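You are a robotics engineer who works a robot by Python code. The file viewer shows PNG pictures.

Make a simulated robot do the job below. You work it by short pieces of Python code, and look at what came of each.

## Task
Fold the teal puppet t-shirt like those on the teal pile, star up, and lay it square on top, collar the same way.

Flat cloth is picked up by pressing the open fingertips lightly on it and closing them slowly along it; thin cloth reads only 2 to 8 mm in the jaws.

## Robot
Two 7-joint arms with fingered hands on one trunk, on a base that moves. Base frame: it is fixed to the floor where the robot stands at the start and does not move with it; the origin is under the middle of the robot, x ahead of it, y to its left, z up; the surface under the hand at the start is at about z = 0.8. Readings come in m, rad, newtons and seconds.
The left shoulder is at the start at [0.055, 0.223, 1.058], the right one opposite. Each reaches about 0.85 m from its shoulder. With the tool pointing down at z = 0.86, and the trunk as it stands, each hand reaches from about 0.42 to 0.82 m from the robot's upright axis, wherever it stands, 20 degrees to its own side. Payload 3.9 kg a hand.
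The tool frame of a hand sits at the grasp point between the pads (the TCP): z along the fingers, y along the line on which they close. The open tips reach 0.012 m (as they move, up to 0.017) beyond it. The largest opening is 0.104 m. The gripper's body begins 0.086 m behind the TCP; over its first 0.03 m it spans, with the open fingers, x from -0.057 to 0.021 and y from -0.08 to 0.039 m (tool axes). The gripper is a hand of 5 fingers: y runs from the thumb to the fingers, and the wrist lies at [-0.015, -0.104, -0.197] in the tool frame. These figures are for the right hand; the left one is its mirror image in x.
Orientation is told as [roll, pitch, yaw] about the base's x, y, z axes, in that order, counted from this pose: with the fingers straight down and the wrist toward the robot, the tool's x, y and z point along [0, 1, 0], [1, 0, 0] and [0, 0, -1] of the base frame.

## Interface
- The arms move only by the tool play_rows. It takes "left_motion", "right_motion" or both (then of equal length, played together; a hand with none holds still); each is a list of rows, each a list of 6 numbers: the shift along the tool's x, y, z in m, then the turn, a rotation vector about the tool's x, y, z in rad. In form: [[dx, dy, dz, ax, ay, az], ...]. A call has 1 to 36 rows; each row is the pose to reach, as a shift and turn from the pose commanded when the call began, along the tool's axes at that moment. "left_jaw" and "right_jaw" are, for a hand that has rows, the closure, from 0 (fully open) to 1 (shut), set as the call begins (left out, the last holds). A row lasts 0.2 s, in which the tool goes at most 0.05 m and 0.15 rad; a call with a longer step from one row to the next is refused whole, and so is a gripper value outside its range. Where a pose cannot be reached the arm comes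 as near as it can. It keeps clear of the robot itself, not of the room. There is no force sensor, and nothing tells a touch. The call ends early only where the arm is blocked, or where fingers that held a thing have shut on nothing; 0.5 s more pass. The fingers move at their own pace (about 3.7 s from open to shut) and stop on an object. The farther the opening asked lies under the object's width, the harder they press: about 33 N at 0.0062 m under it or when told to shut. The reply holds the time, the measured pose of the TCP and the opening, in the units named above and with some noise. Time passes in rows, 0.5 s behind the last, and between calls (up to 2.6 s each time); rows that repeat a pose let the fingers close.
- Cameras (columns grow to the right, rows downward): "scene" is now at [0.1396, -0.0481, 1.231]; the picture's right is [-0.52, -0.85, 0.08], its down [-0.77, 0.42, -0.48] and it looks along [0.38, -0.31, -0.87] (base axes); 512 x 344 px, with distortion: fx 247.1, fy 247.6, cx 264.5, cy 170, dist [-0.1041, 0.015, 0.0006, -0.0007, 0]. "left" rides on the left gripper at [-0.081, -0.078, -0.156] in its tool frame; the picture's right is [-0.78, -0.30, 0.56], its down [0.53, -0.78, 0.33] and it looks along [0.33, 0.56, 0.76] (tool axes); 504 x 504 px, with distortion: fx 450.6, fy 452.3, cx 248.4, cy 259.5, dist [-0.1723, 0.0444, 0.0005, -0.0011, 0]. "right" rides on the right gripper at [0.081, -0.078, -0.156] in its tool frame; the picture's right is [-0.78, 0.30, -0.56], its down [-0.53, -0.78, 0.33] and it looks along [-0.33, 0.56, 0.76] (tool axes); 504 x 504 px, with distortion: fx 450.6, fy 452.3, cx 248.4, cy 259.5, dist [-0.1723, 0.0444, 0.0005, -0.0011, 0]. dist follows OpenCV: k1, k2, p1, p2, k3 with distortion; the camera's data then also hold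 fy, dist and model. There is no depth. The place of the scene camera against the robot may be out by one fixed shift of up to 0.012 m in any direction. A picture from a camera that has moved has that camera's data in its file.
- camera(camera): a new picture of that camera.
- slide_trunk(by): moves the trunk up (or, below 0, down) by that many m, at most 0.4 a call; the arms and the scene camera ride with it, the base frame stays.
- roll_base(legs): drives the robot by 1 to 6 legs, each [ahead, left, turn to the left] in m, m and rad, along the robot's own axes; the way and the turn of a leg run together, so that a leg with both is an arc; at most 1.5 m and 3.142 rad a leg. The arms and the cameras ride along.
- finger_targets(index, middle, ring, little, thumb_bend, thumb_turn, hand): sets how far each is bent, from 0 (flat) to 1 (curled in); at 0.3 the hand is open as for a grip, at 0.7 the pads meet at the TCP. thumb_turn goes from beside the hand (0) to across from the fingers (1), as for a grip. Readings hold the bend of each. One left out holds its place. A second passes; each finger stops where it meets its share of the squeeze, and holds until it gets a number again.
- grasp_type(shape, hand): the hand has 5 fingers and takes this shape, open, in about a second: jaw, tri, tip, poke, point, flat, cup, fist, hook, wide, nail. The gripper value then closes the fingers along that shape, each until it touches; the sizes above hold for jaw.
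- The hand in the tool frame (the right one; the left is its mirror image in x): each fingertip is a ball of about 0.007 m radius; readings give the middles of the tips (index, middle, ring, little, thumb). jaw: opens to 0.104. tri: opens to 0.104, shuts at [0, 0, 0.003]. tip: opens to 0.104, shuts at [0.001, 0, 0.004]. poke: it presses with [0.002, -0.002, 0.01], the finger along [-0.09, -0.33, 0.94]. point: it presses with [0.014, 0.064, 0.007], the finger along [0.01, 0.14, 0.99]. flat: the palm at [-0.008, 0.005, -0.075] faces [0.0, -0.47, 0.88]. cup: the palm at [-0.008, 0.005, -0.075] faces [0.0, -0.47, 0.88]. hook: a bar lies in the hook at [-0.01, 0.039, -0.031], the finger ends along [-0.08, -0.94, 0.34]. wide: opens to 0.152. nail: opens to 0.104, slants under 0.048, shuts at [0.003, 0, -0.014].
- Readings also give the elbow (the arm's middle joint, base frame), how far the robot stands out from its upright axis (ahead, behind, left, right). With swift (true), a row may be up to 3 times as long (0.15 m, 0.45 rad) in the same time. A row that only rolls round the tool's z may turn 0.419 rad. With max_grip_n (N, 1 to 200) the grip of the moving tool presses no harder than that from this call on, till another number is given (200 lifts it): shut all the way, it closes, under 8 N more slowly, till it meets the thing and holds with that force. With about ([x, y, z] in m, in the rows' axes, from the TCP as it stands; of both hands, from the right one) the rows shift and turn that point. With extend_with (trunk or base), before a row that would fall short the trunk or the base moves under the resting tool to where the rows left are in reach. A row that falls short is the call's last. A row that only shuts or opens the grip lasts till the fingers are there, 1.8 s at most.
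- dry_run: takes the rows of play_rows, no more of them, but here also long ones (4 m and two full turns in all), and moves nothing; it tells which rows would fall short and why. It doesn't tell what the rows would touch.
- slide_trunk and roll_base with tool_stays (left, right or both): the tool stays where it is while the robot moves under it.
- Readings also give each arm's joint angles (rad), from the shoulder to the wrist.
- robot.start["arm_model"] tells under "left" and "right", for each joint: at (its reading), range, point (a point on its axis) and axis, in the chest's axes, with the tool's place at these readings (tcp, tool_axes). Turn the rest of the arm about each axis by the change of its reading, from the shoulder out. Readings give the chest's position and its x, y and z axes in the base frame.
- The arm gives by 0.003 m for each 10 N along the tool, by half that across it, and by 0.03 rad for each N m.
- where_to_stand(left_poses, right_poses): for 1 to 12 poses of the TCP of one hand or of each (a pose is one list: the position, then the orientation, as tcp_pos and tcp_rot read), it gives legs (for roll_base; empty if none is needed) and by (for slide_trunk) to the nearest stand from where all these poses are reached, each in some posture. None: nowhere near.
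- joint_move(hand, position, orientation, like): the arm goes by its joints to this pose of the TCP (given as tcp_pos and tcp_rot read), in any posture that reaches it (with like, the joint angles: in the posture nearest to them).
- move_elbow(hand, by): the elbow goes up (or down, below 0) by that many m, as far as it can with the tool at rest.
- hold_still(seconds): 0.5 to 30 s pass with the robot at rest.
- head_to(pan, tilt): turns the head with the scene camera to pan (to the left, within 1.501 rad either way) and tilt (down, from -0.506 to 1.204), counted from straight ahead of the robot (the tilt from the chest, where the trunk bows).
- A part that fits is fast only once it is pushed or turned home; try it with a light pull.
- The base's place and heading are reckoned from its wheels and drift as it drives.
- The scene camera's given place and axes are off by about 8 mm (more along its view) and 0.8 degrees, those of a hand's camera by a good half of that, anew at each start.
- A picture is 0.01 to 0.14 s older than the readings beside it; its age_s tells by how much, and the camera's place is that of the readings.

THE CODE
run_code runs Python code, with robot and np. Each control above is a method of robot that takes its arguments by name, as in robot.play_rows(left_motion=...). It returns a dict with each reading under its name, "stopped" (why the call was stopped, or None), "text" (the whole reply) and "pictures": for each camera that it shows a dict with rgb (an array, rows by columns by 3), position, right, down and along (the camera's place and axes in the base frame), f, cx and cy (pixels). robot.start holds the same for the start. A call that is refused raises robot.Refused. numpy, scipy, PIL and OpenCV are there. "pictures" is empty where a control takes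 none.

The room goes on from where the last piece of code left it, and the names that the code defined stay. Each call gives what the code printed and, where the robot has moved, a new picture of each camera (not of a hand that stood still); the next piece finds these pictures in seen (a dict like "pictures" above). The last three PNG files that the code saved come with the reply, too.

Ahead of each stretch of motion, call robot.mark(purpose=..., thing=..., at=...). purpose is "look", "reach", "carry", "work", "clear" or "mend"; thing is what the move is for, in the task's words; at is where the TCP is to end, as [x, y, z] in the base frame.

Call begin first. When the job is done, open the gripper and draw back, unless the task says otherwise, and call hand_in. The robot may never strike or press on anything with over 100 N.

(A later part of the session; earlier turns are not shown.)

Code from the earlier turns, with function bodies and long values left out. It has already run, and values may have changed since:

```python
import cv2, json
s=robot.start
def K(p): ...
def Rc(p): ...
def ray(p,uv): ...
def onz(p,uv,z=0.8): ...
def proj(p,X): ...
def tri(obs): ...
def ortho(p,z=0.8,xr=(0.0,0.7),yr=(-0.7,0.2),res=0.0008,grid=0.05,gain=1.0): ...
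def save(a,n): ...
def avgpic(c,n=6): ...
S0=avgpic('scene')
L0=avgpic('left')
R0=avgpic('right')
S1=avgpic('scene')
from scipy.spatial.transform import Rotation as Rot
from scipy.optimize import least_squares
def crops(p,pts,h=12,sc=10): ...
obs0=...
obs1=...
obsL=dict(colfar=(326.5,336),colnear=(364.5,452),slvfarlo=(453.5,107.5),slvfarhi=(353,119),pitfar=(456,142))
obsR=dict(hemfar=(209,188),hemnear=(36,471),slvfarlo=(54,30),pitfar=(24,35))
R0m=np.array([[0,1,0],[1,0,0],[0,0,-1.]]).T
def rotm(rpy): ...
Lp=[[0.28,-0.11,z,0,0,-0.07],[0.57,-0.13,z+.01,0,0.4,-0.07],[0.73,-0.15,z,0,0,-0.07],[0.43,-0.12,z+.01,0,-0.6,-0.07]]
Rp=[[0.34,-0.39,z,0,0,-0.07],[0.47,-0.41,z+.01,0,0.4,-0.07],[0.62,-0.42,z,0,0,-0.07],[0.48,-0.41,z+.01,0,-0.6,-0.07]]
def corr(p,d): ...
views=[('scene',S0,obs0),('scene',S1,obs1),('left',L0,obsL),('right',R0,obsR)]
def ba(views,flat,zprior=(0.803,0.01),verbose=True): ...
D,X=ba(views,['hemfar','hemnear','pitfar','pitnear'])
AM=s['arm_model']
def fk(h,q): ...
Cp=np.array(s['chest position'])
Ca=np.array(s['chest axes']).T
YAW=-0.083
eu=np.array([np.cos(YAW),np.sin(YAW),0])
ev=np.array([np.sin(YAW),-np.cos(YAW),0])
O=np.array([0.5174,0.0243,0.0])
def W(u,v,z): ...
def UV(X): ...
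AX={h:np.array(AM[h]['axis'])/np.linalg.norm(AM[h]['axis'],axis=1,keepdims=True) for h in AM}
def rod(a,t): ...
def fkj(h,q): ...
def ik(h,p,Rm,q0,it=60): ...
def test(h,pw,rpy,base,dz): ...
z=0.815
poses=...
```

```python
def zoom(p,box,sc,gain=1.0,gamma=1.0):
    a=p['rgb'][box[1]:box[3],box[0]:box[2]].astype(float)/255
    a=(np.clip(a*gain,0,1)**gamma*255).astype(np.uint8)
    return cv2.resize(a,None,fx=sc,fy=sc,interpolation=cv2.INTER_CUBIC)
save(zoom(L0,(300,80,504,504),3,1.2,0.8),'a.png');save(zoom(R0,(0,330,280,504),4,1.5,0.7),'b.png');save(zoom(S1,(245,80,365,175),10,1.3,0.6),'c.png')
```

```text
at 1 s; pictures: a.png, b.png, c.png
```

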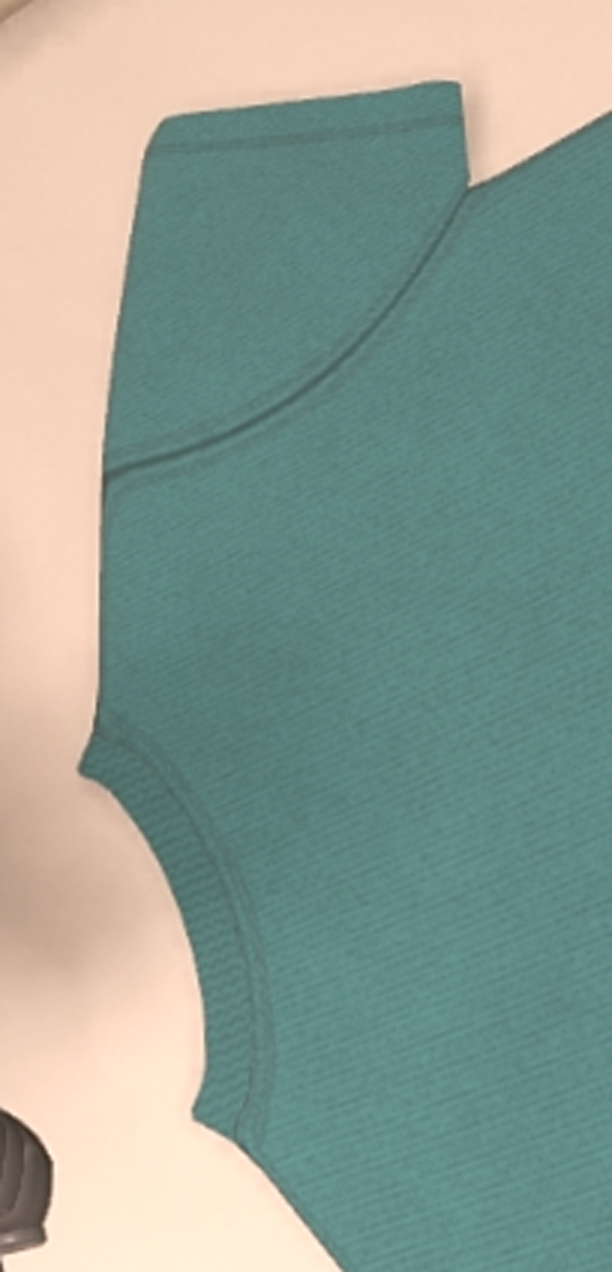

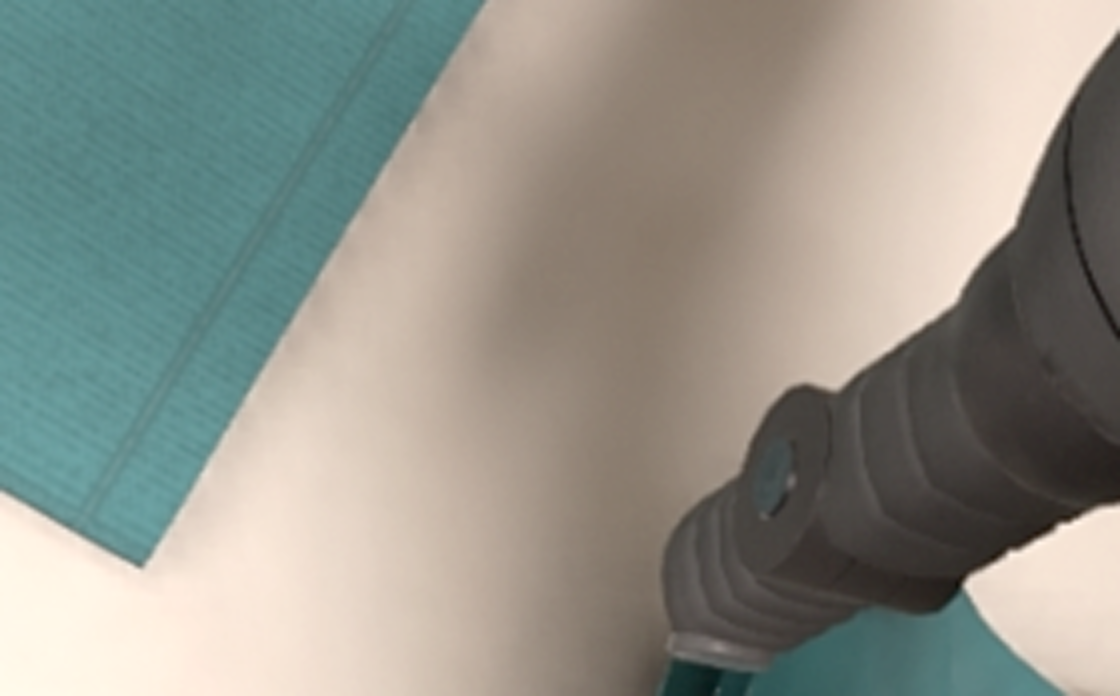

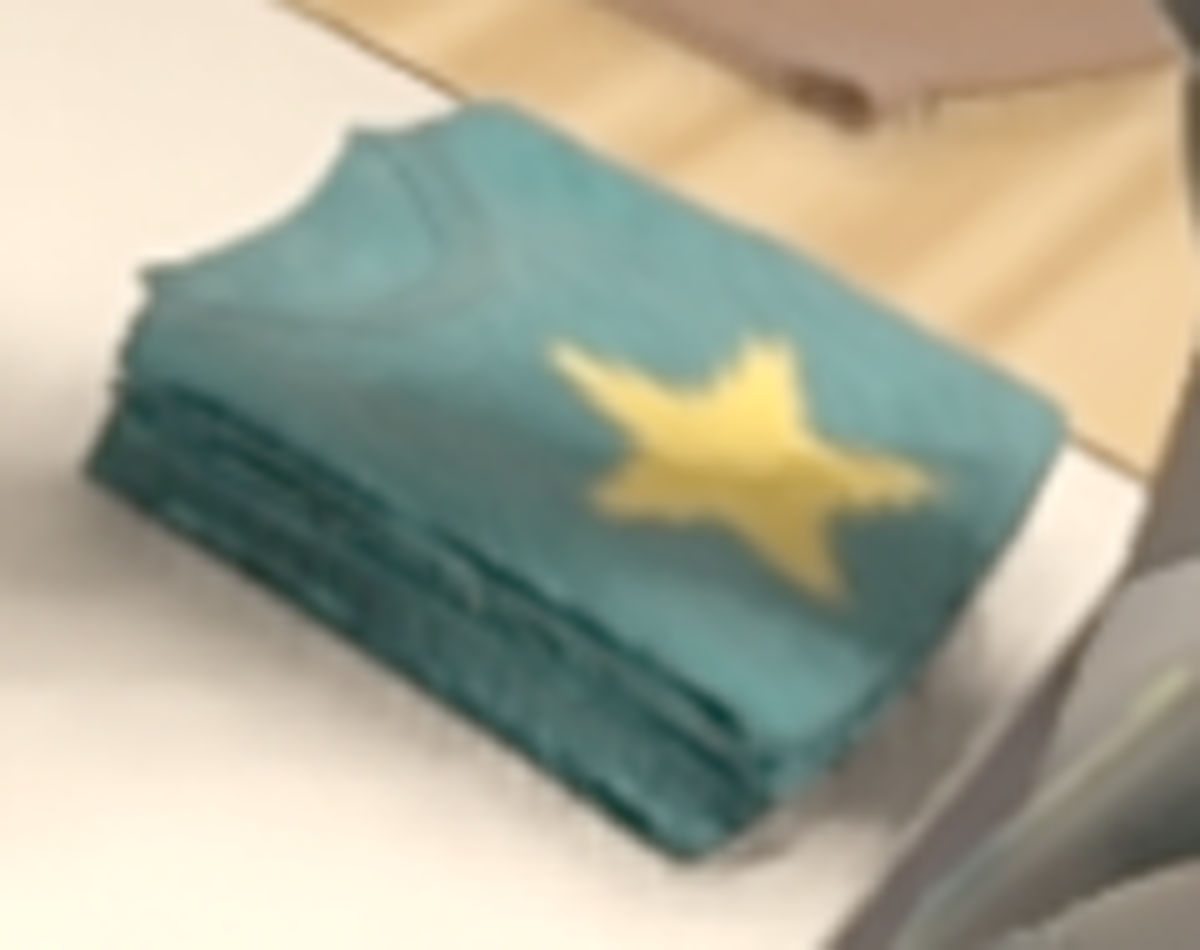

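```python
def brief(r,keys=None):
    print('t',r['t'],'stopped',r['stopped'])
    for h in ['left','right']:
        print(h,r[h+'_tcp_pos'],r[h+'_tcp_rot'],'w',r[h+'_gripper_width'],'q',r[h+'_joint angles'],'elb',r[h+'_elbow'])
    print('base',r['robot x, y, heading'],'trunk',r['trunk travel left (down, up)'],'chest',r['chest position'],r['chest axes'][0])
robot.mark(purpose='reach',thing='teal puppet t-shirt',at=[0.3885,-0.4222,1.0246])
r=robot.slide_trunk(by=0.17,tool_stays='both');brief(r)
r=robot.roll_base(legs=[[-0.01,-0.22,-0.089]],tool_stays='both');brief(r)
r=robot.head_to(pan=-0.1,tilt=1.0);brief(r)
last=r
S2=avgpic('scene');L2=avgpic('left');R2=avgpic('right')
save(ortho(corr(S2,D['scene']),z=0.802,xr=(0.1,0.85),yr=(-0.8,0.15)),'a.png')
```

```text
t 4.3 stopped None
left [0.499, -0.0229, 1.0294] [0.002, 0.002, 0.0] w 0.1037 q [1.66, 0.264, -1.691, 1.703, 0.988, -1.401, 1.525] elb [0.333, 0.289, 1.259]
right [0.3883, -0.4221, 1.0232] [0.003, 0.004, 0.0] w 0.1037 q [0.014, 1.012, 0.353, 2.115, 1.011, -1.517, 0.288] elb [0.032, -0.505, 1.068]
base [0.0004, -0.0031, 0.006] trunk [-0.351, 0.04] chest [-0.0268, -0.0023, 1.235] [1.0, 0.0001, -0.0084]
t 9.2 stopped None
left [0.5011, -0.0261, 1.0308] [0.002, 0.0, -0.011] w 0.1037 q [1.676, 0.99, -1.721, 1.974, 0.993, -1.206, 1.203] elb [0.234, 0.245, 1.254]
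right [0.388, -0.4242, 1.0246] [0.003, 0.002, -0.011] w 0.1037 q [0.689, 0.571, -0.545, 2.241, 0.574, -1.868, 0.745] elb [0.145, -0.628, 1.03]
base [-0.0178, -0.2199, -0.095] trunk [-0.352, 0.04] chest [-0.0454, -0.2165, 1.2374] [0.9954, -0.0958, -0.0078]
t 10.8 stopped None
left [0.5013, -0.0256, 1.0305] [0.002, 0.0, -0.009] w 0.1037 q [1.676, 0.99, -1.721, 1.974, 0.993, -1.206, 1.203] elb [0.234, 0.245, 1.254]
right [0.388, -0.4237, 1.0246] [0.003, 0.002, -0.011] w 0.1037 q [0.688, 0.571, -0.545, 2.241, 0.574, -1.868, 0.745] elb [0.145, -0.628, 1.03]
base [-0.0178, -0.2198, -0.095] trunk [-0.352, 0.04] chest [-0.0452, -0.216, 1.2374] [0.9954, -0.0957, -0.0079]
at 11 s; pictures: scene, a.png
```

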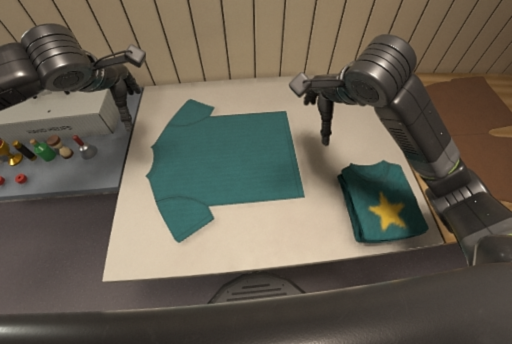

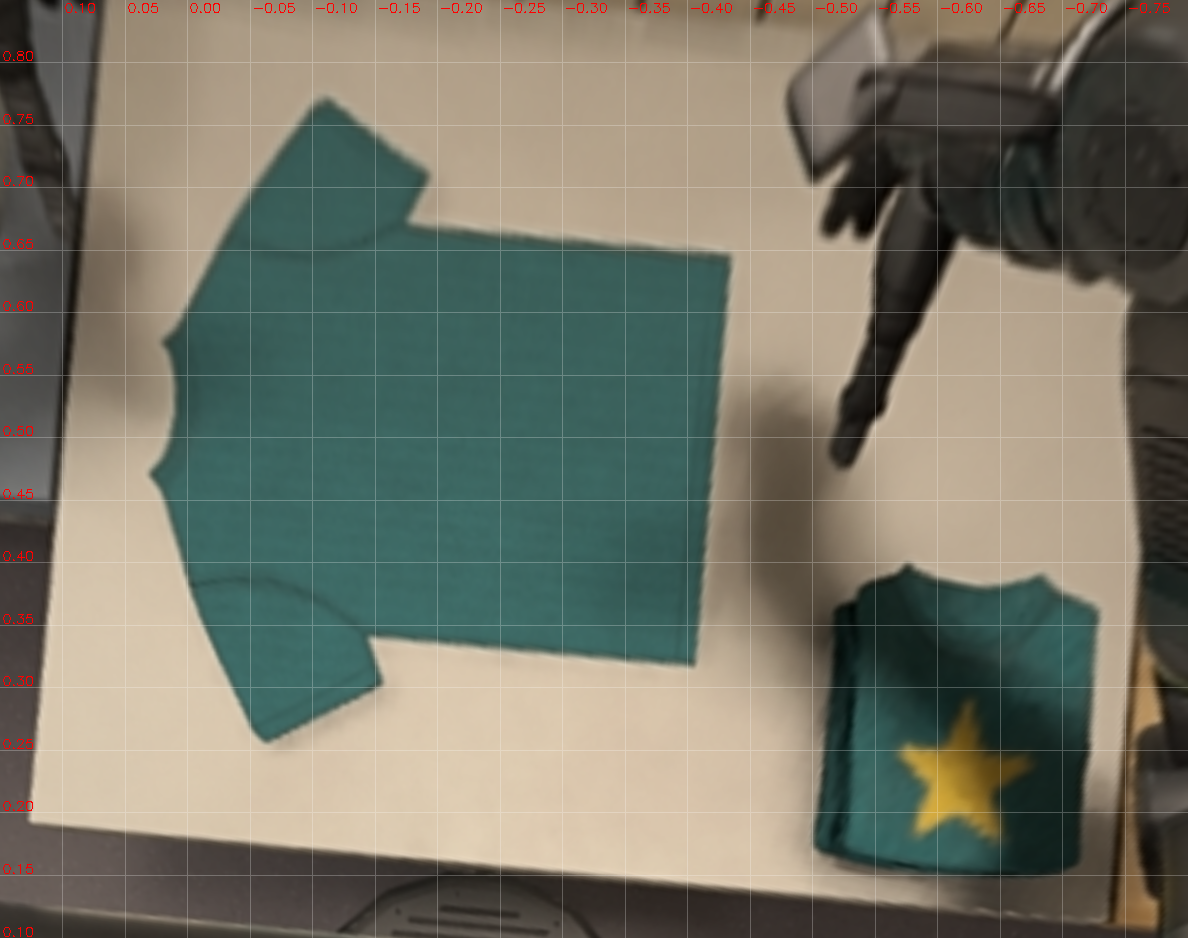

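```python
q=corr(S2,D['scene'])
obs2={n:tuple(np.round(proj(q,X[n])[0],1)) for n in X}
print(obs2)
save(crops(S2,obs2.values(),h=8,sc=15),'a.png')
save(zoom(S2,(325,150,440,255),10,1.3,0.6),'b.png')
obsL2={n:tuple(np.round(proj(corr(L2,D['left']),X[n])[0],1)) for n in obsL}
obsR2={n:tuple(np.round(proj(corr(R2,D['right']),X[n])[0],1)) for n in obsR}
save(np.vstack([crops(L2,obsL2.values()),crops(R2,obsR2.values())]),'c.png')
```

```text
{'colfar': (np.float64(149.9), np.float64(147.2)), 'colnear': (np.float64(144.9), np.float64(176.3)), 'hemfar': (np.float64(285.6), np.float64(110.7)), 'hemnear': (np.float64(304.6), np.float64(196.8)), 'pitfar': (np.float64(209.4), np.float64(115.9)), 'pitnear': (np.float64(208.5), np.float64(206.6)), 'slvfarlo': (np.float64(214.3), np.float64(107.5)), 'slvnearlo': (np.float64(214.6), np.float64(218.5))}
at 11 s; pictures: a.png, b.png, c.png
```

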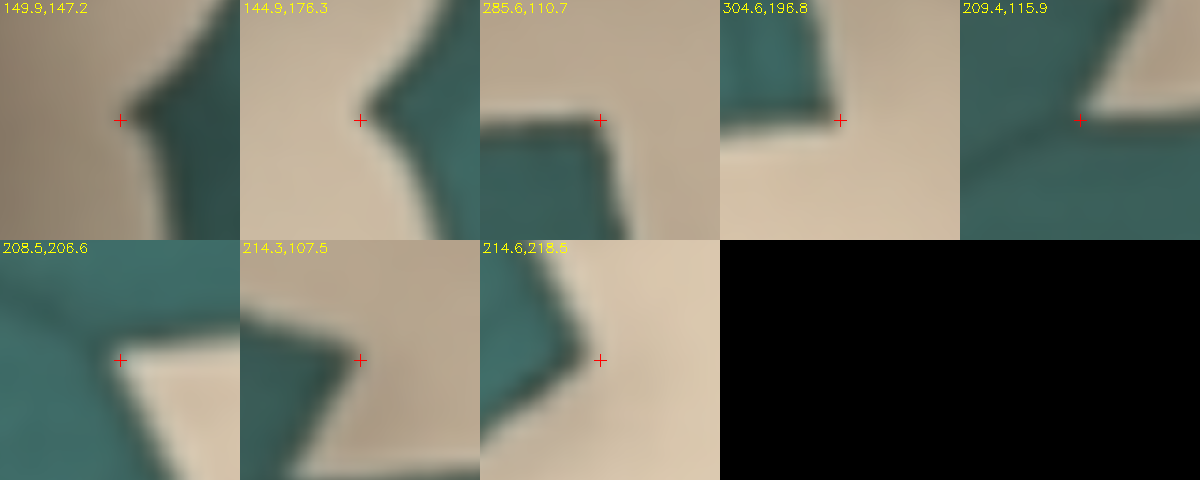

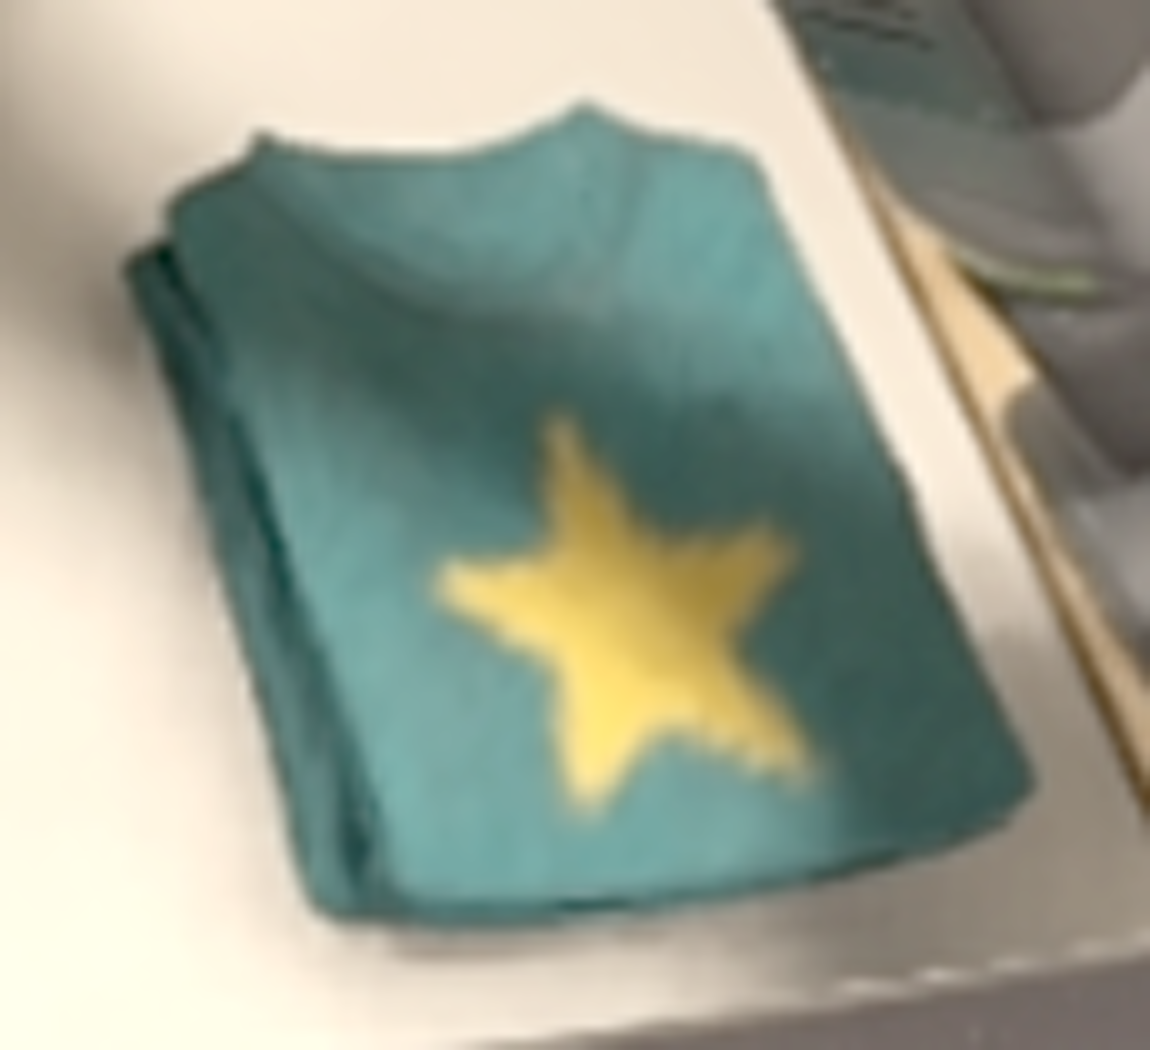

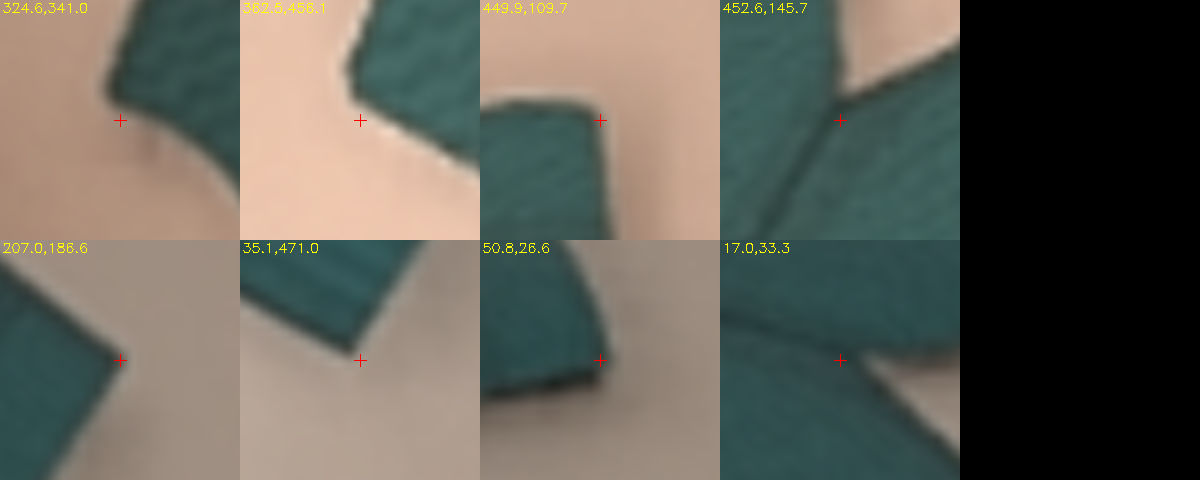

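```python
def zu(box,sc,xy): return (box[0]+(xy[0]+.5)/sc-.5,box[1]+(xy[1]+.5)/sc-.5)
nm='colL colR stT stL stR stBL stBR botcolL botfoldL shR foldR'.split()
a0=[(252,185),(468,118),(585,352),(578,490),(793,410),(765,655),(893,588),(137,340),(535,825),(615,135),(1030,560)]
a1=[(140,272),(352,128),(548,342),(585,500),(780,340),(845,605),(945,488),(82,465),(690,862),(500,103),(1065,415)]
a2=[(258,132),(587,98),(557,408),(428,585),(793,535),(585,828),(818,785),(122,265),(315,915),(755,155),(1037,790)]
PILE={}
for n,x0,x1,x2 in zip(nm,a0,a1,a2):
    Xp,e=tri([(corr(S0,D['scene']),zu((345,60),8,x0)),(corr(S1,D['scene']),zu((245,80),10,x1)),(corr(S2,D['scene']),zu((325,150),10,x2))])
    PILE[n]=Xp;print(n,Xp,UV(Xp)[0],np.round(e,4))
print('shL',UV(onz(corr(S2,D['scene']),zu((325,150),10,(170,205)),0.84)),'foldL',UV(onz(corr(S2,D['scene']),zu((325,150),10,(400,895)),0.84)))
save(ortho(corr(S2,D['scene']),z=0.845,xr=(0.1,0.45),yr=(-0.75,-0.45),res=0.0004,gain=1.5),'a.png')
import inspect
print([m for m in dir(robot) if not m.startswith('_')])
```

```text
colL [ 0.3708 -0.5478  0.8513] [-0.0987  0.5823  0.8513] [0.0001 0.0005 0.0004]
colR [ 0.3645 -0.649   0.8495] [-0.0965  0.6837  0.8495] [0.0002 0.0005 0.0004]
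stT [ 0.2721 -0.5917  0.8565] [-0.1934  0.6342  0.8565] [0.0001 0.0002 0.0001]
stL [ 0.2331 -0.5334  0.8643] [-0.2371  0.5794  0.8643] [0.0018 0.0009 0.0027]
stR [ 0.2246 -0.6368  0.8586] [-0.237   0.6831  0.8586] [0.0006 0.0007 0.0001]
stBL [ 0.169  -0.5503  0.858 ] [-0.2995  0.6015  0.858 ] [0.0026 0.0013 0.003 ]
stBR [ 0.1655 -0.6145  0.8553] [-0.2978  0.6658  0.8553] [0.0016 0.0008 0.0022]
botcolL [ 0.3609 -0.5148  0.8092] [-0.1113  0.5502  0.8092] [0.0014 0.0019 0.0013]
botfoldL [ 0.1718 -0.5     0.8065] [-0.3009  0.5512  0.8065] [0.0019 0.0017 0.001 ]
shR [ 0.3343 -0.6846  0.856 ] [-0.1237  0.7217  0.856 ] [0.0013 0.0015 0.0002]
foldR [ 0.1502 -0.6702  0.8553] [-0.3083  0.7225  0.8553] [0.001  0.0005 0.0011]
shL [[-0.1123  0.5557  0.84  ]] foldL [[-0.3078  0.5589  0.84  ]]
['Refused', 'start']
at 11 s; pictures: a.png
```

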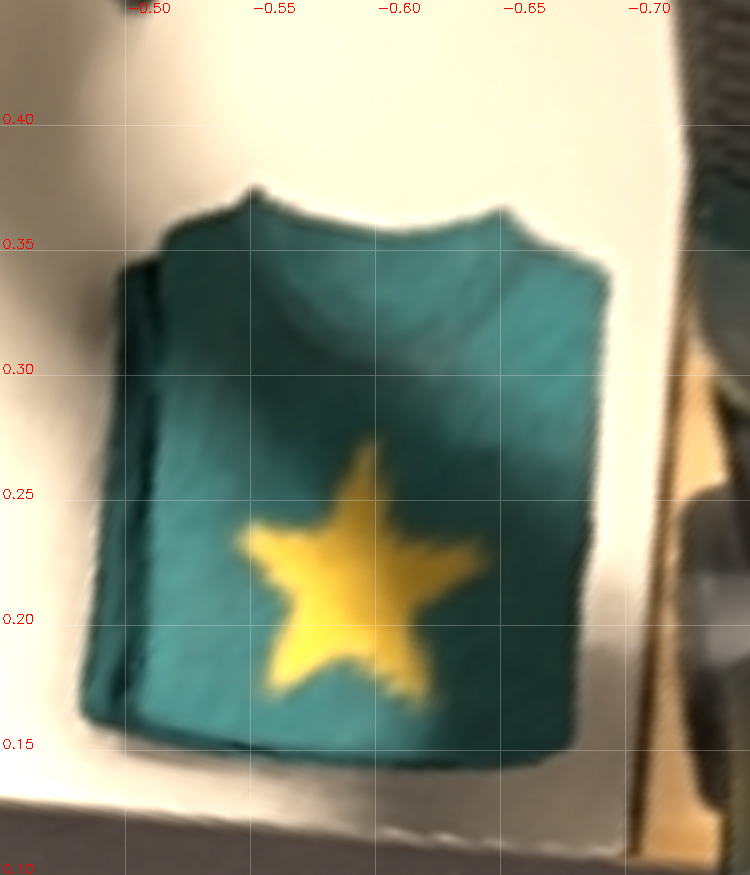

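```python
from scipy.interpolate import PchipInterpolator, CubicSpline
cmd={h:np.r_[last[h+'_tcp_pos'],last[h+'_tcp_rot']] for h in ['left','right']}
def Pz(u,v,z,pitch=0.,yaw=0.,roll=0.):
    # pose in the shirt frame -> [x,y,z,roll,pitch,yaw]
    Rm=Rot.from_euler('z',YAW+yaw)*Rot.from_euler('y',pitch)*Rot.from_euler('x',roll)
    return np.r_[W(u,v,z),Rm.as_euler('xyz')]
def rows_of(h,poses):
    p0=cmd[h][:3];Rb=rotm(cmd[h][3:])
    return [[float(a) for a in np.r_[Rb.T@(p[:3]-p0),Rot.from_matrix(Rb.T@rotm(p[3:])).as_rotvec()]] for p in poses]
def spline(h,way,n,ease=True,ts=None):
    Wp=np.array([cmd[h]]+list(way))
    if ts is None:
        d=np.linalg.norm(np.diff(Wp[:,:3],axis=0),axis=1)+0.15*np.linalg.norm(np.diff(Wp[:,3:],axis=0),axis=1)+1e-6
        ts=np.r_[0,np.cumsum(d)]/d.sum()
    t=np.arange(1,n+1)/n
    if ease: t=0.5*t+0.5*(0.5-0.5*np.cos(np.pi*t))
    return list(PchipInterpolator(ts,Wp)(t))
def show(r):
    print('t',r['t'],'stopped',r['stopped'],'base',r['robot x, y, heading'],'chest z',r['chest position'][2])
    for h in ['left','right']:
        p=np.array(r[h+'_tcp_pos']);print(h,'uvz',UV(p)[0],'err',p-cmd[h][:3],'rot err',np.array(r[h+'_tcp_rot'])-cmd[h][3:],'w',r[h+'_gripper_width'],'bend',r[h+'_bend'])
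        print('    q',r[h+'_joint angles'],'tips',np.array(r[h+'_fingertips'])[[0,1,2,4],1:].tolist())
def play(L=None,R=None,lj=None,rj=None,quiet=False,**kw):
    global last
    a=dict(kw)
    if L is not None: a['left_motion']=rows_of('left',L)
    if R is not None: a['right_motion']=rows_of('right',R)
    if lj is not None: a['left_jaw']=lj
    if rj is not None: a['right_jaw']=rj
    r=robot.play_rows(**a);last=r
    if L is not None: cmd['left']=np.array(L[-1])
    if R is not None: cmd['right']=np.array(R[-1])
    if r['stopped']: print('STOPPED',r['text'])
    if not quiet: show(r)
    return r
def dry(L=None,R=None):
    a={}
    if L is not None: a['left_motion']=rows_of('left',L)
    if R is not None: a['right_motion']=rows_of('right',R)
    print(robot.dry_run(**a)['text'])
z=0.816
dry([Pz(-0.225,0.125,0.86),Pz(-0.225,0.125,z),Pz(-0.083,0.125,0.92,0.35),Pz(0.03,0.125,0.83,0.7),Pz(0.1,0.125,0.85,0.6),Pz(0.225,0.125,z),Pz(0.083,0.125,0.92,-0.35),Pz(-0.03,0.125,0.83,-0.7),Pz(-0.1,0.125,0.85,-0.7)],
    [Pz(-0.14,0.41,0.86),Pz(-0.14,0.41,z),Pz(-0.083,0.41,0.85,0.35),Pz(-0.05,0.41,0.83,0.7),Pz(0.0,0.41,0.85,0.6),Pz(0.14,0.41,z),Pz(0.083,0.41,0.85,-0.35),Pz(0.05,0.41,0.83,-0.7),Pz(-0.0,0.41,0.85,-0.7)])
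```

```text
left hand would fall short: row 5, 6 (row 5: joint 4 at its end (1 is at the shoulder); short by 0.026 m and 0.035 rad; another posture of the arm reaches the last pose; with extend_with the robot looks for a place from which the rows are in reach)
left fingertips at the last pose, as now bent (base frame): [[0.452, -0.102, 0.886], [0.455, -0.086, 0.886], [0.454, -0.068, 0.89], [0.441, -0.052, 0.903], [0.363, -0.089, 0.812]]
right fingertips at the last pose, as now bent (base frame): [[0.529, -0.383, 0.886], [0.529, -0.4, 0.886], [0.525, -0.417, 0.889], [0.51, -0.43, 0.902], [0.439, -0.381, 0.812]]
at 11 s; pictures: scene
```

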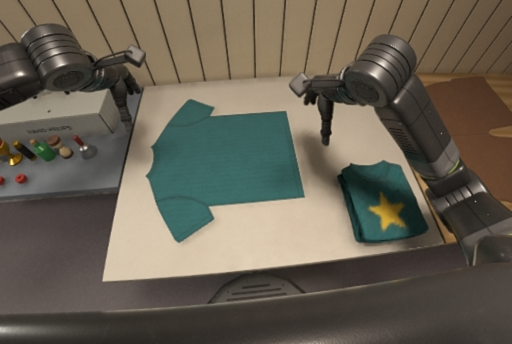

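```python
gl=Pz(-0.214,0.127,0.85);gr=Pz(-0.139,0.412,0.85)
robot.mark(purpose='reach',thing='near sleeve and hem corner of the teal t-shirt',at=list(gl[:3]))
Lw=spline('left',[Pz(-0.17,0.115,0.92),gl],13);Rw=spline('right',[Pz(-0.13,0.42,0.91),gr],13)
r=play(Lw,Rw,lj=0.6,rj=0.67)
L3=avgpic('left');R3=avgpic('right');S3=avgpic('scene')
def mark_pts(p,pts,col=(255,0,0)):
    im=p['rgb'].copy()
    for uv in proj(p,pts): cv2.drawMarker(im,(int(round(uv[0])),int(round(uv[1]))),col,cv2.MARKER_CROSS,10,1)
    return im
def tips(r,h):
    return np.array(r[h+'_tcp_pos'])+np.array(r[h+'_fingertips'])@rotm(r[h+'_tcp_rot']).T
allX=np.array(list(X.values()))
save(cv2.resize(np.hstack([mark_pts(corr(L3,D['left']),np.r_[allX,tips(r,'left')]),mark_pts(corr(R3,D['right']),np.r_[allX,tips(r,'right')])]),None,fx=1.5,fy=1.5),'a.png')
```

```text
t 14.8 stopped None base [-0.0178, -0.2198, -0.095] chest z 1.238
left uvz [-0.2146  0.1272  0.8506] err [-0.0006 -0.0002  0.0006] rot err [ 0.002  0.002 -0.003] w 0.0408 bend [0.54, 0.54, 0.54, 0.54, 0.55, 1.0]
    q [1.166, 0.881, -2.011, 2.402, 0.166, -1.435, 1.831] tips [[0.0283, 0.0033], [0.0276, 0.0044], [0.0281, 0.0002], [-0.0292, 0.0035]]
right uvz [-0.139   0.413   0.8511] err [-0.0001 -0.001   0.0011] rot err [ 0.     0.    -0.004] w 0.0335 bend [0.57, 0.56, 0.57, 0.57, 0.57, 1.0]
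    q [0.311, 0.548, -0.827, 2.159, 0.091, -1.524, 0.941] tips [[0.0238, 0.004], [0.0244, 0.0038], [0.0247, 0.0001], [-0.0252, 0.0029]]
at 15 s; pictures: scene, right, left, a.png
```

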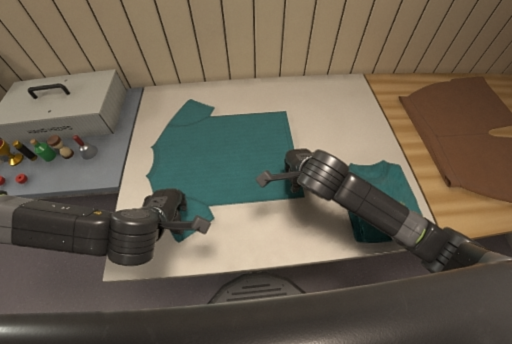

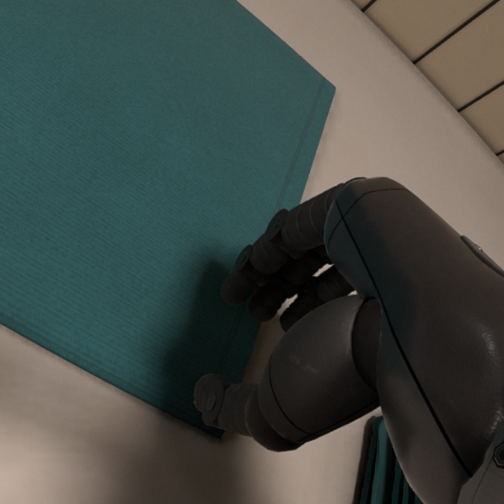

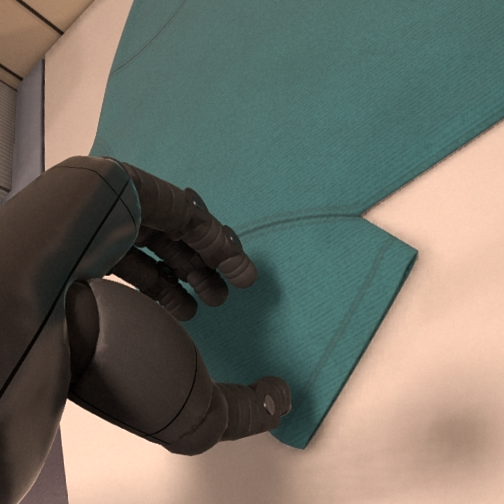

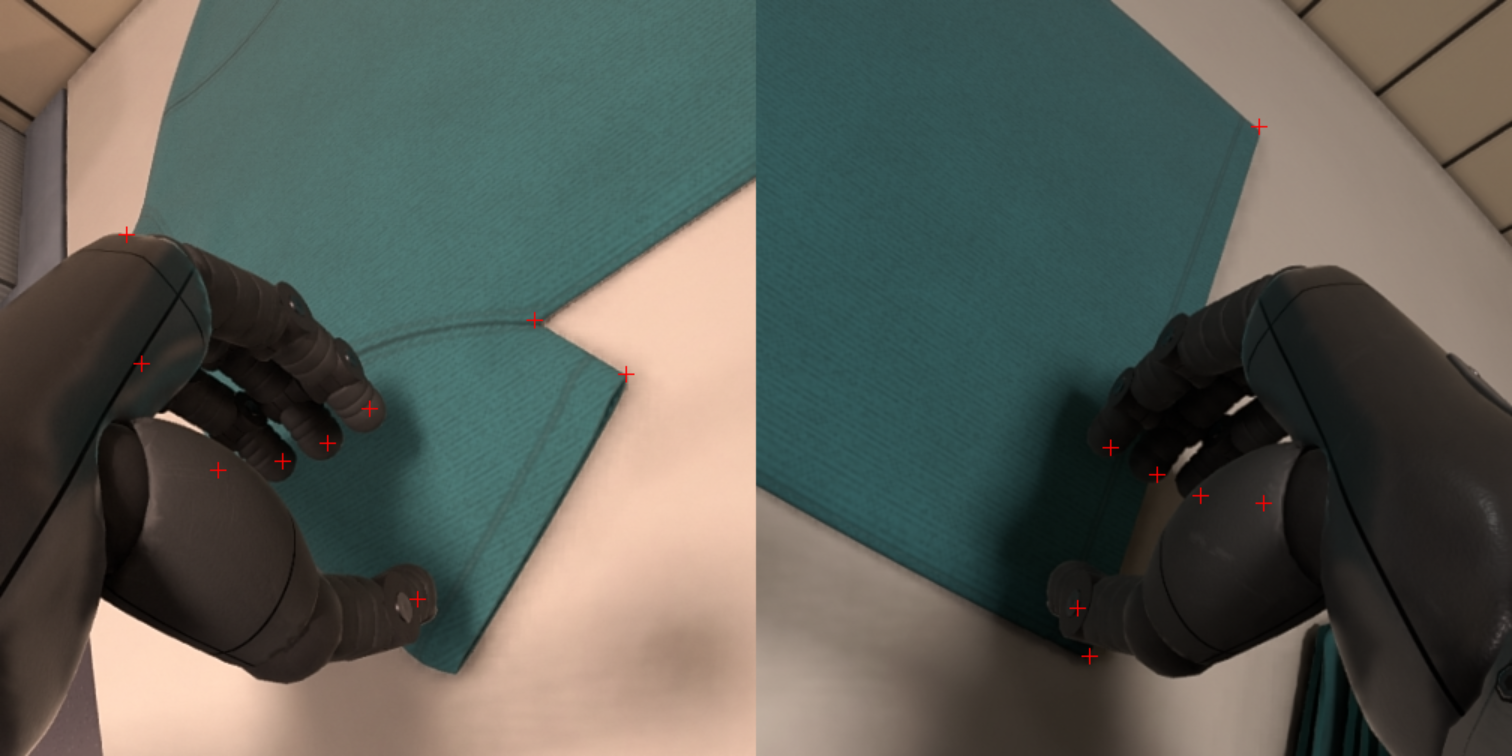

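```python
save(zoom(L3,(150,190,440,470),4,1.4,0.7),'a.png');save(zoom(R3,(150,230,350,460),5,2.0,0.6),'b.png')
save(np.vstack([crops(L3,[(361,215.5),(417.5,250.5),(304,449)]),crops(R3,[(336,88),(219,438)])]),'c.png')
```

```text
at 15 s; pictures: a.png, b.png, c.png
```

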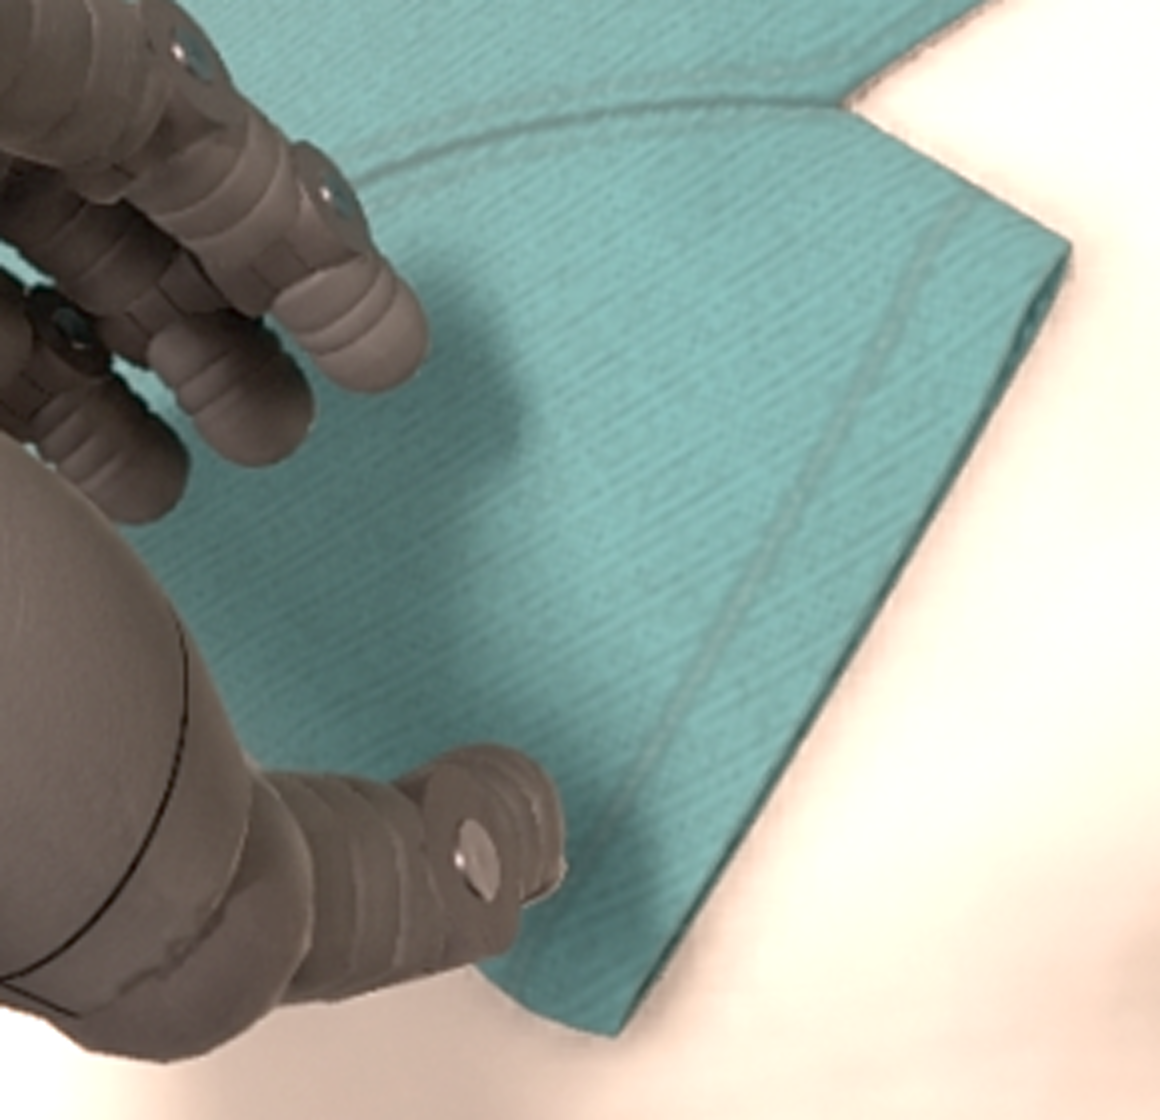

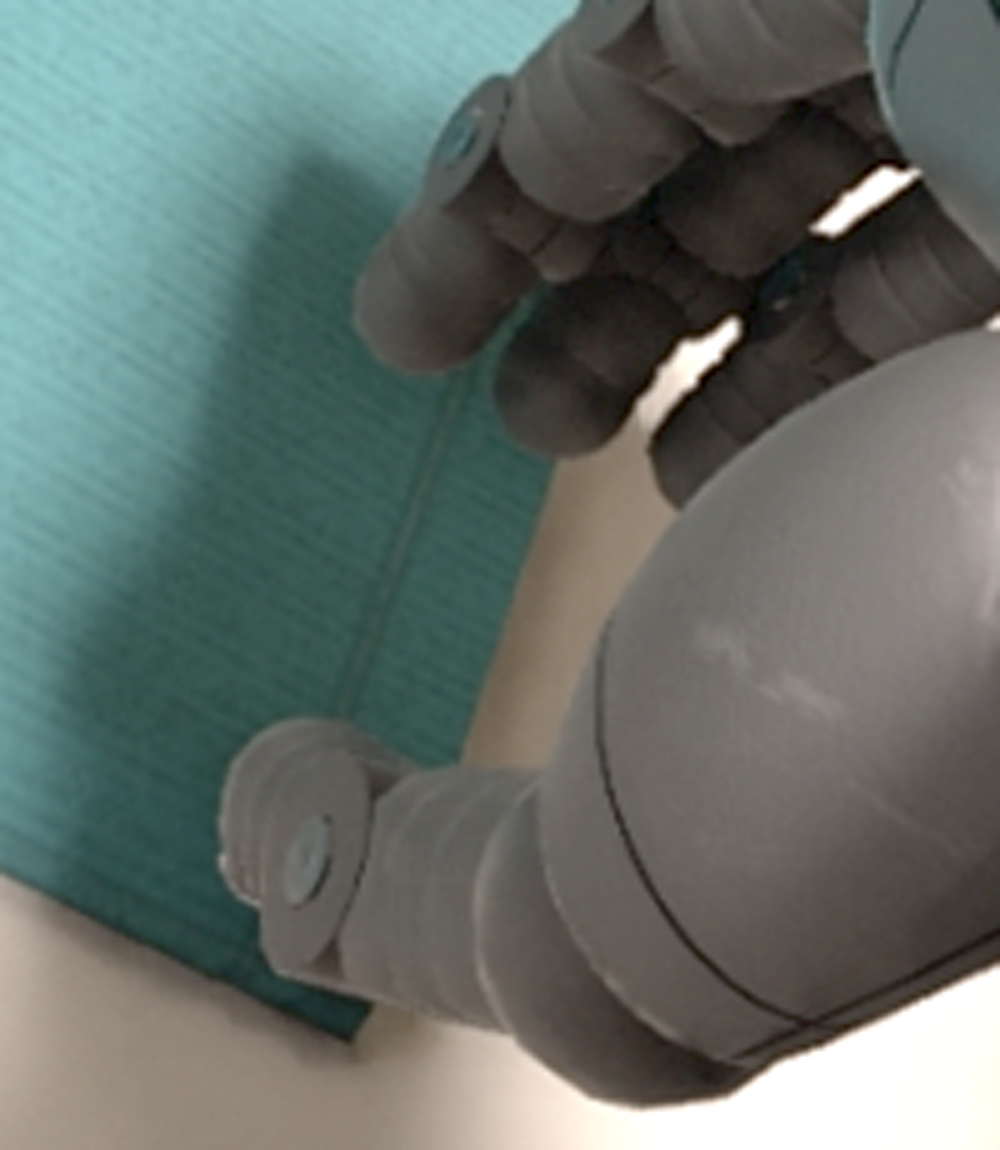

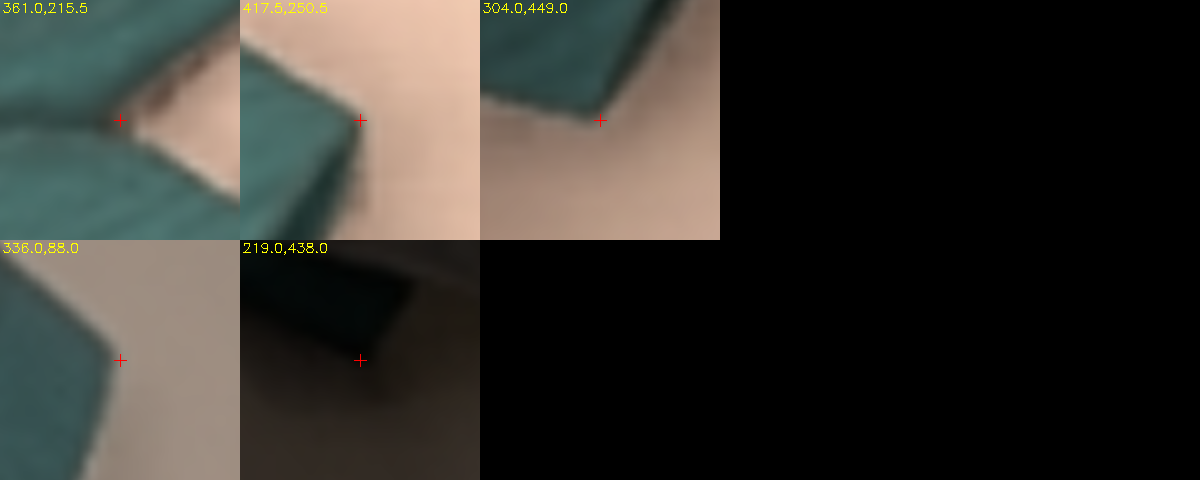

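```python
r3=last
known=[('left',L3,tips(r3,'left')[i],zu((150,190),4,xy)) for i,xy in enumerate([(372,335),(258,412),(135,470)])]+[('right',R3,tips(r3,'right')[i],zu((150,230),5,xy)) for i,xy in enumerate([(420,308),(560,392)])]
obs2=dict(colfar=(149.9,146.6),colnear=(144.8,175.6),hemfar=(285.7,110.5),hemnear=(304.6,197.4),pitfar=(209.1,115.9),pitnear=(207.7,205.7),slvfarlo=(214.4,106.9),slvnearlo=(214.1,218.5))
obsL2=dict(colfar=(323.2,339),colnear=(361.5,453.5),slvfarlo=(449.7,108),pitfar=(452.5,143.8))
obsR2=dict(hemfar=(207.2,186.6),hemnear=(34.5,470.6),slvfarlo=(51.5,28.5),pitfar=(18.5,32.8))
obsL3=dict(pitnear=(361,215.8),slvnearlo=(417.7,250.5));obsR3=dict(hemfar=(335.6,87.5),hemnear=(220,438.3))
views=[('scene',S0,obs0),('scene',S1,obs1),('left',L0,obsL),('right',R0,obsR),('scene',S2,obs2),('left',L2,obsL2),('right',R2,obsR2),('left',L3,obsL3),('right',R3,obsR3)]
def ba(views,flat,known,zprior=(0.803,0.01)):
    names=sorted({k for _,_,o in views for k in o});X0=[]
    for n in names:
        c,p,o=[v for v in views if n in v[2]][0];X0.append(onz(p,o[n],0.803)[0])
    cams=['scene','left','right']
    sg={'scene':[.006,.006,.008,.008,.008,.008],'left':[.003,.003,.004,.0045,.0045,.0045]};sg['right']=sg['left']
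    def f(x):
        r=[];D={c:x[6*i:6*i+6] for i,c in enumerate(cams)};zt=x[18];od=x[19:22];X=x[22:].reshape(-1,3)
        for c in cams: r+=list(D[c]/sg[c])
        r.append((zt-zprior[0])/zprior[1]);r+=list(od/[.003,.003,.005])
        for i,(c,p,o) in enumerate(views):
            q=corr(p,D[c])
            for n,uv in o.items():
                Y=X[names.index(n)]
                if i<4: Y=Y+[od[0]-od[2]*(Y[1]+.2),od[1]+od[2]*(Y[0]-.45),0]
                r+=list((proj(q,Y)[0]-uv)/(0.5 if c=='scene' else 1.0))
        for c,p,Y,uv in known: r+=list((proj(corr(p,D[c]),Y)[0]-uv)/1.8)
        for n in flat: r.append((X[names.index(n)][2]-zt)/0.001)
        return np.array(r)
    sol=least_squares(f,np.r_[np.zeros(18),0.803,0,0,0,np.ravel(X0)],x_scale=0.01)
    x=sol.x;sd=np.sqrt(np.diag(np.linalg.pinv(sol.jac.T@sol.jac)))
    D={c:x[6*i:6*i+6] for i,c in enumerate(cams)};X=dict(zip(names,x[22:].reshape(-1,3)))
    print('cost',sol.cost,len(sol.fun)-len(x),'z',x[18],sd[18],'od',x[19:22]);[print(c,D[c]) for c in cams];[print(n,UV(X[n])[0],sd[22+3*i:25+3*i]) for i,n in enumerate(names)]
    return D,X
D,X=ba(views,['hemfar','hemnear','pitfar','pitnear'],known)
print(UV(onz(corr(L3,D['left']),(304,449.3),0.805)))
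print(UV(tips(r3,'left')),UV(tips(r3,'right')))
```

```text
cost 29.87621358841722 76 z 0.7971570967587769 0.0017415183775124363 od [-0.0009  0.0002  0.0036]
scene [ 0.0005  0.005  -0.0003  0.0084 -0.0147  0.0026]
left [ 0.0009  0.0037  0.007   0.0059 -0.0048  0.001 ]
right [ 0.0044  0.0009 -0.0025 -0.0011 -0.0055 -0.0051]
colfar [0.0544 0.0022 0.8038] [0.002  0.0013 0.0029]
colnear [-0.0507  0.0003  0.8029] [0.0016 0.0012 0.0024]
hemfar [0.1669 0.4525 0.7974] [0.002  0.0014 0.0018]
hemnear [-0.1649  0.45    0.7973] [0.001  0.0011 0.0018]
pitfar [0.1714 0.1884 0.7972] [0.0018 0.0011 0.0019]
pitnear [-0.1636  0.1853  0.7968] [0.0012 0.0007 0.0019]
slvfarlo [0.2069 0.2059 0.8003] [0.0023 0.0012 0.0024]
slvnearlo [-0.2005  0.2007  0.8013] [0.0018 0.0008 0.0039]
[[-0.258   0.1123  0.805 ]]
[[-0.1863  0.1336  0.8472]
 [-0.187   0.1159  0.8462]
 [-0.1864  0.1009  0.8504]
 [-0.1842  0.0852  0.8629]
 [-0.2438  0.1276  0.8472]] [[-0.1152  0.4062  0.8471]
 [-0.1147  0.4242  0.8473]
 [-0.1144  0.4396  0.851 ]
 [-0.1123  0.4551  0.8639]
 [-0.1642  0.4126  0.8482]]
at 15 s; pictures: none, as the robot has not moved
```

```python
gl=Pz(-0.214,0.127,0.8105);gr=Pz(-0.137,0.417,0.8105)
robot.mark(purpose='reach',thing='near sleeve and hem corner of the teal t-shirt',at=list(gl[:3]))
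def down(h,g,n=6):
    t=1-(1-np.arange(1,n+1)/n)**1.8
    return [cmd[h]+(g-cmd[h])*a for a in t]
r=play(down('left',gl),down('right',gr))
```

```text
t 16.4 stopped None base [-0.0178, -0.2198, -0.095] chest z 1.2379
left uvz [-0.215   0.1274  0.8132] err [-0.001  -0.0003  0.0027] rot err [ 0.002 -0.002 -0.003] w 0.041 bend [0.54, 0.54, 0.54, 0.54, 0.55, 1.0]
    q [1.101, 0.846, -2.051, 2.302, 0.077, -1.382, 1.874] tips [[0.0283, 0.0033], [0.0276, 0.0044], [0.0281, 0.0002], [-0.0292, 0.0035]]
right uvz [-0.1371  0.4176  0.8133] err [-0.0001 -0.0006  0.0028] rot err [ 0.    -0.005 -0.003] w 0.0335 bend [0.57, 0.57, 0.57, 0.57, 0.57, 1.0]
    q [0.272, 0.565, -0.857, 2.072, 0.045, -1.395, 0.969] tips [[0.0238, 0.004], [0.0244, 0.0038], [0.0247, 0.0001], [-0.0252, 0.0029]]
at 16 s; pictures: scene, right, left
```

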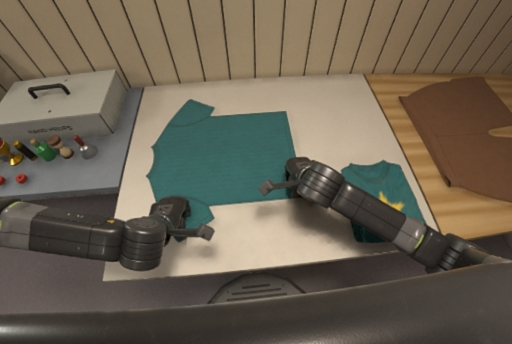

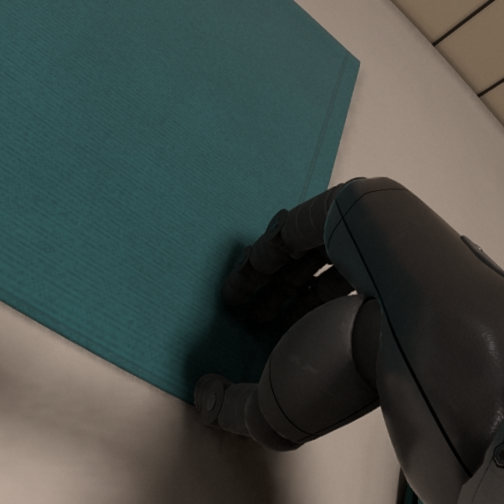

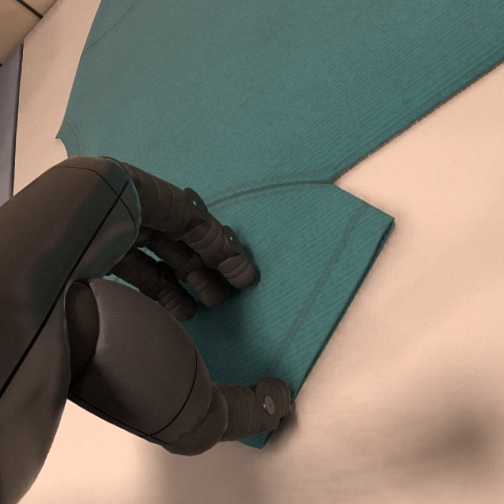

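```python
robot.mark(purpose='work',thing='pinch the near side of the teal t-shirt',at=list(W(-0.2,0.127,0.81)))
Lw=[Pz(-0.214+0.014*min(1,(i+1)/6),0.127,0.8102,-0.025) for i in range(7)]
Rw=[Pz(-0.137+0.011*min(1,(i+1)/5),0.417,0.8102,-0.025) for i in range(7)]
r=play(Lw,Rw,lj=1,rj=1)
def hands(n='a.png',box=(130,200,400,480),sc=3,gl=1.5,gr=2.2):
    global Lc,Rc_,Sc
    Lc=avgpic('left',3);Rc_=avgpic('right',3);Sc=avgpic('scene',4)
    b2=(504-box[2],box[1],504-box[0],box[3])
    save(np.hstack([zoom(Lc,box,sc,gl,0.65),zoom(Rc_,b2,sc,gr,0.6)]),n)
hands()
```

```text
t 18.2 stopped None base [-0.0178, -0.2198, -0.095] chest z 1.2378
left uvz [-0.2009  0.1281  0.8139] err [-0.001  -0.001   0.0037] rot err [-0.003 -0.003 -0.003] w 0.0 bend [0.68, 0.7, 0.71, 0.71, 0.7, 1.0]
    q [1.105, 0.846, -2.035, 2.276, 0.065, -1.361, 1.869] tips [[0.0046, 0.0052], [0.0074, 0.0039], [0.0031, 0.0009], [-0.0104, 0.0043]]
right uvz [-0.1262  0.4178  0.814 ] err [-0.0003 -0.0008  0.0038] rot err [-0.002 -0.001 -0.002] w 0.0 bend [0.69, 0.71, 0.71, 0.72, 0.7, 1.0]
    q [0.284, 0.557, -0.853, 2.047, 0.037, -1.375, 0.963] tips [[0.0044, 0.0049], [0.0042, 0.004], [-0.0002, 0.0008], [-0.011, 0.0035]]
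at 22 s; pictures: scene, right, left, a.png
```

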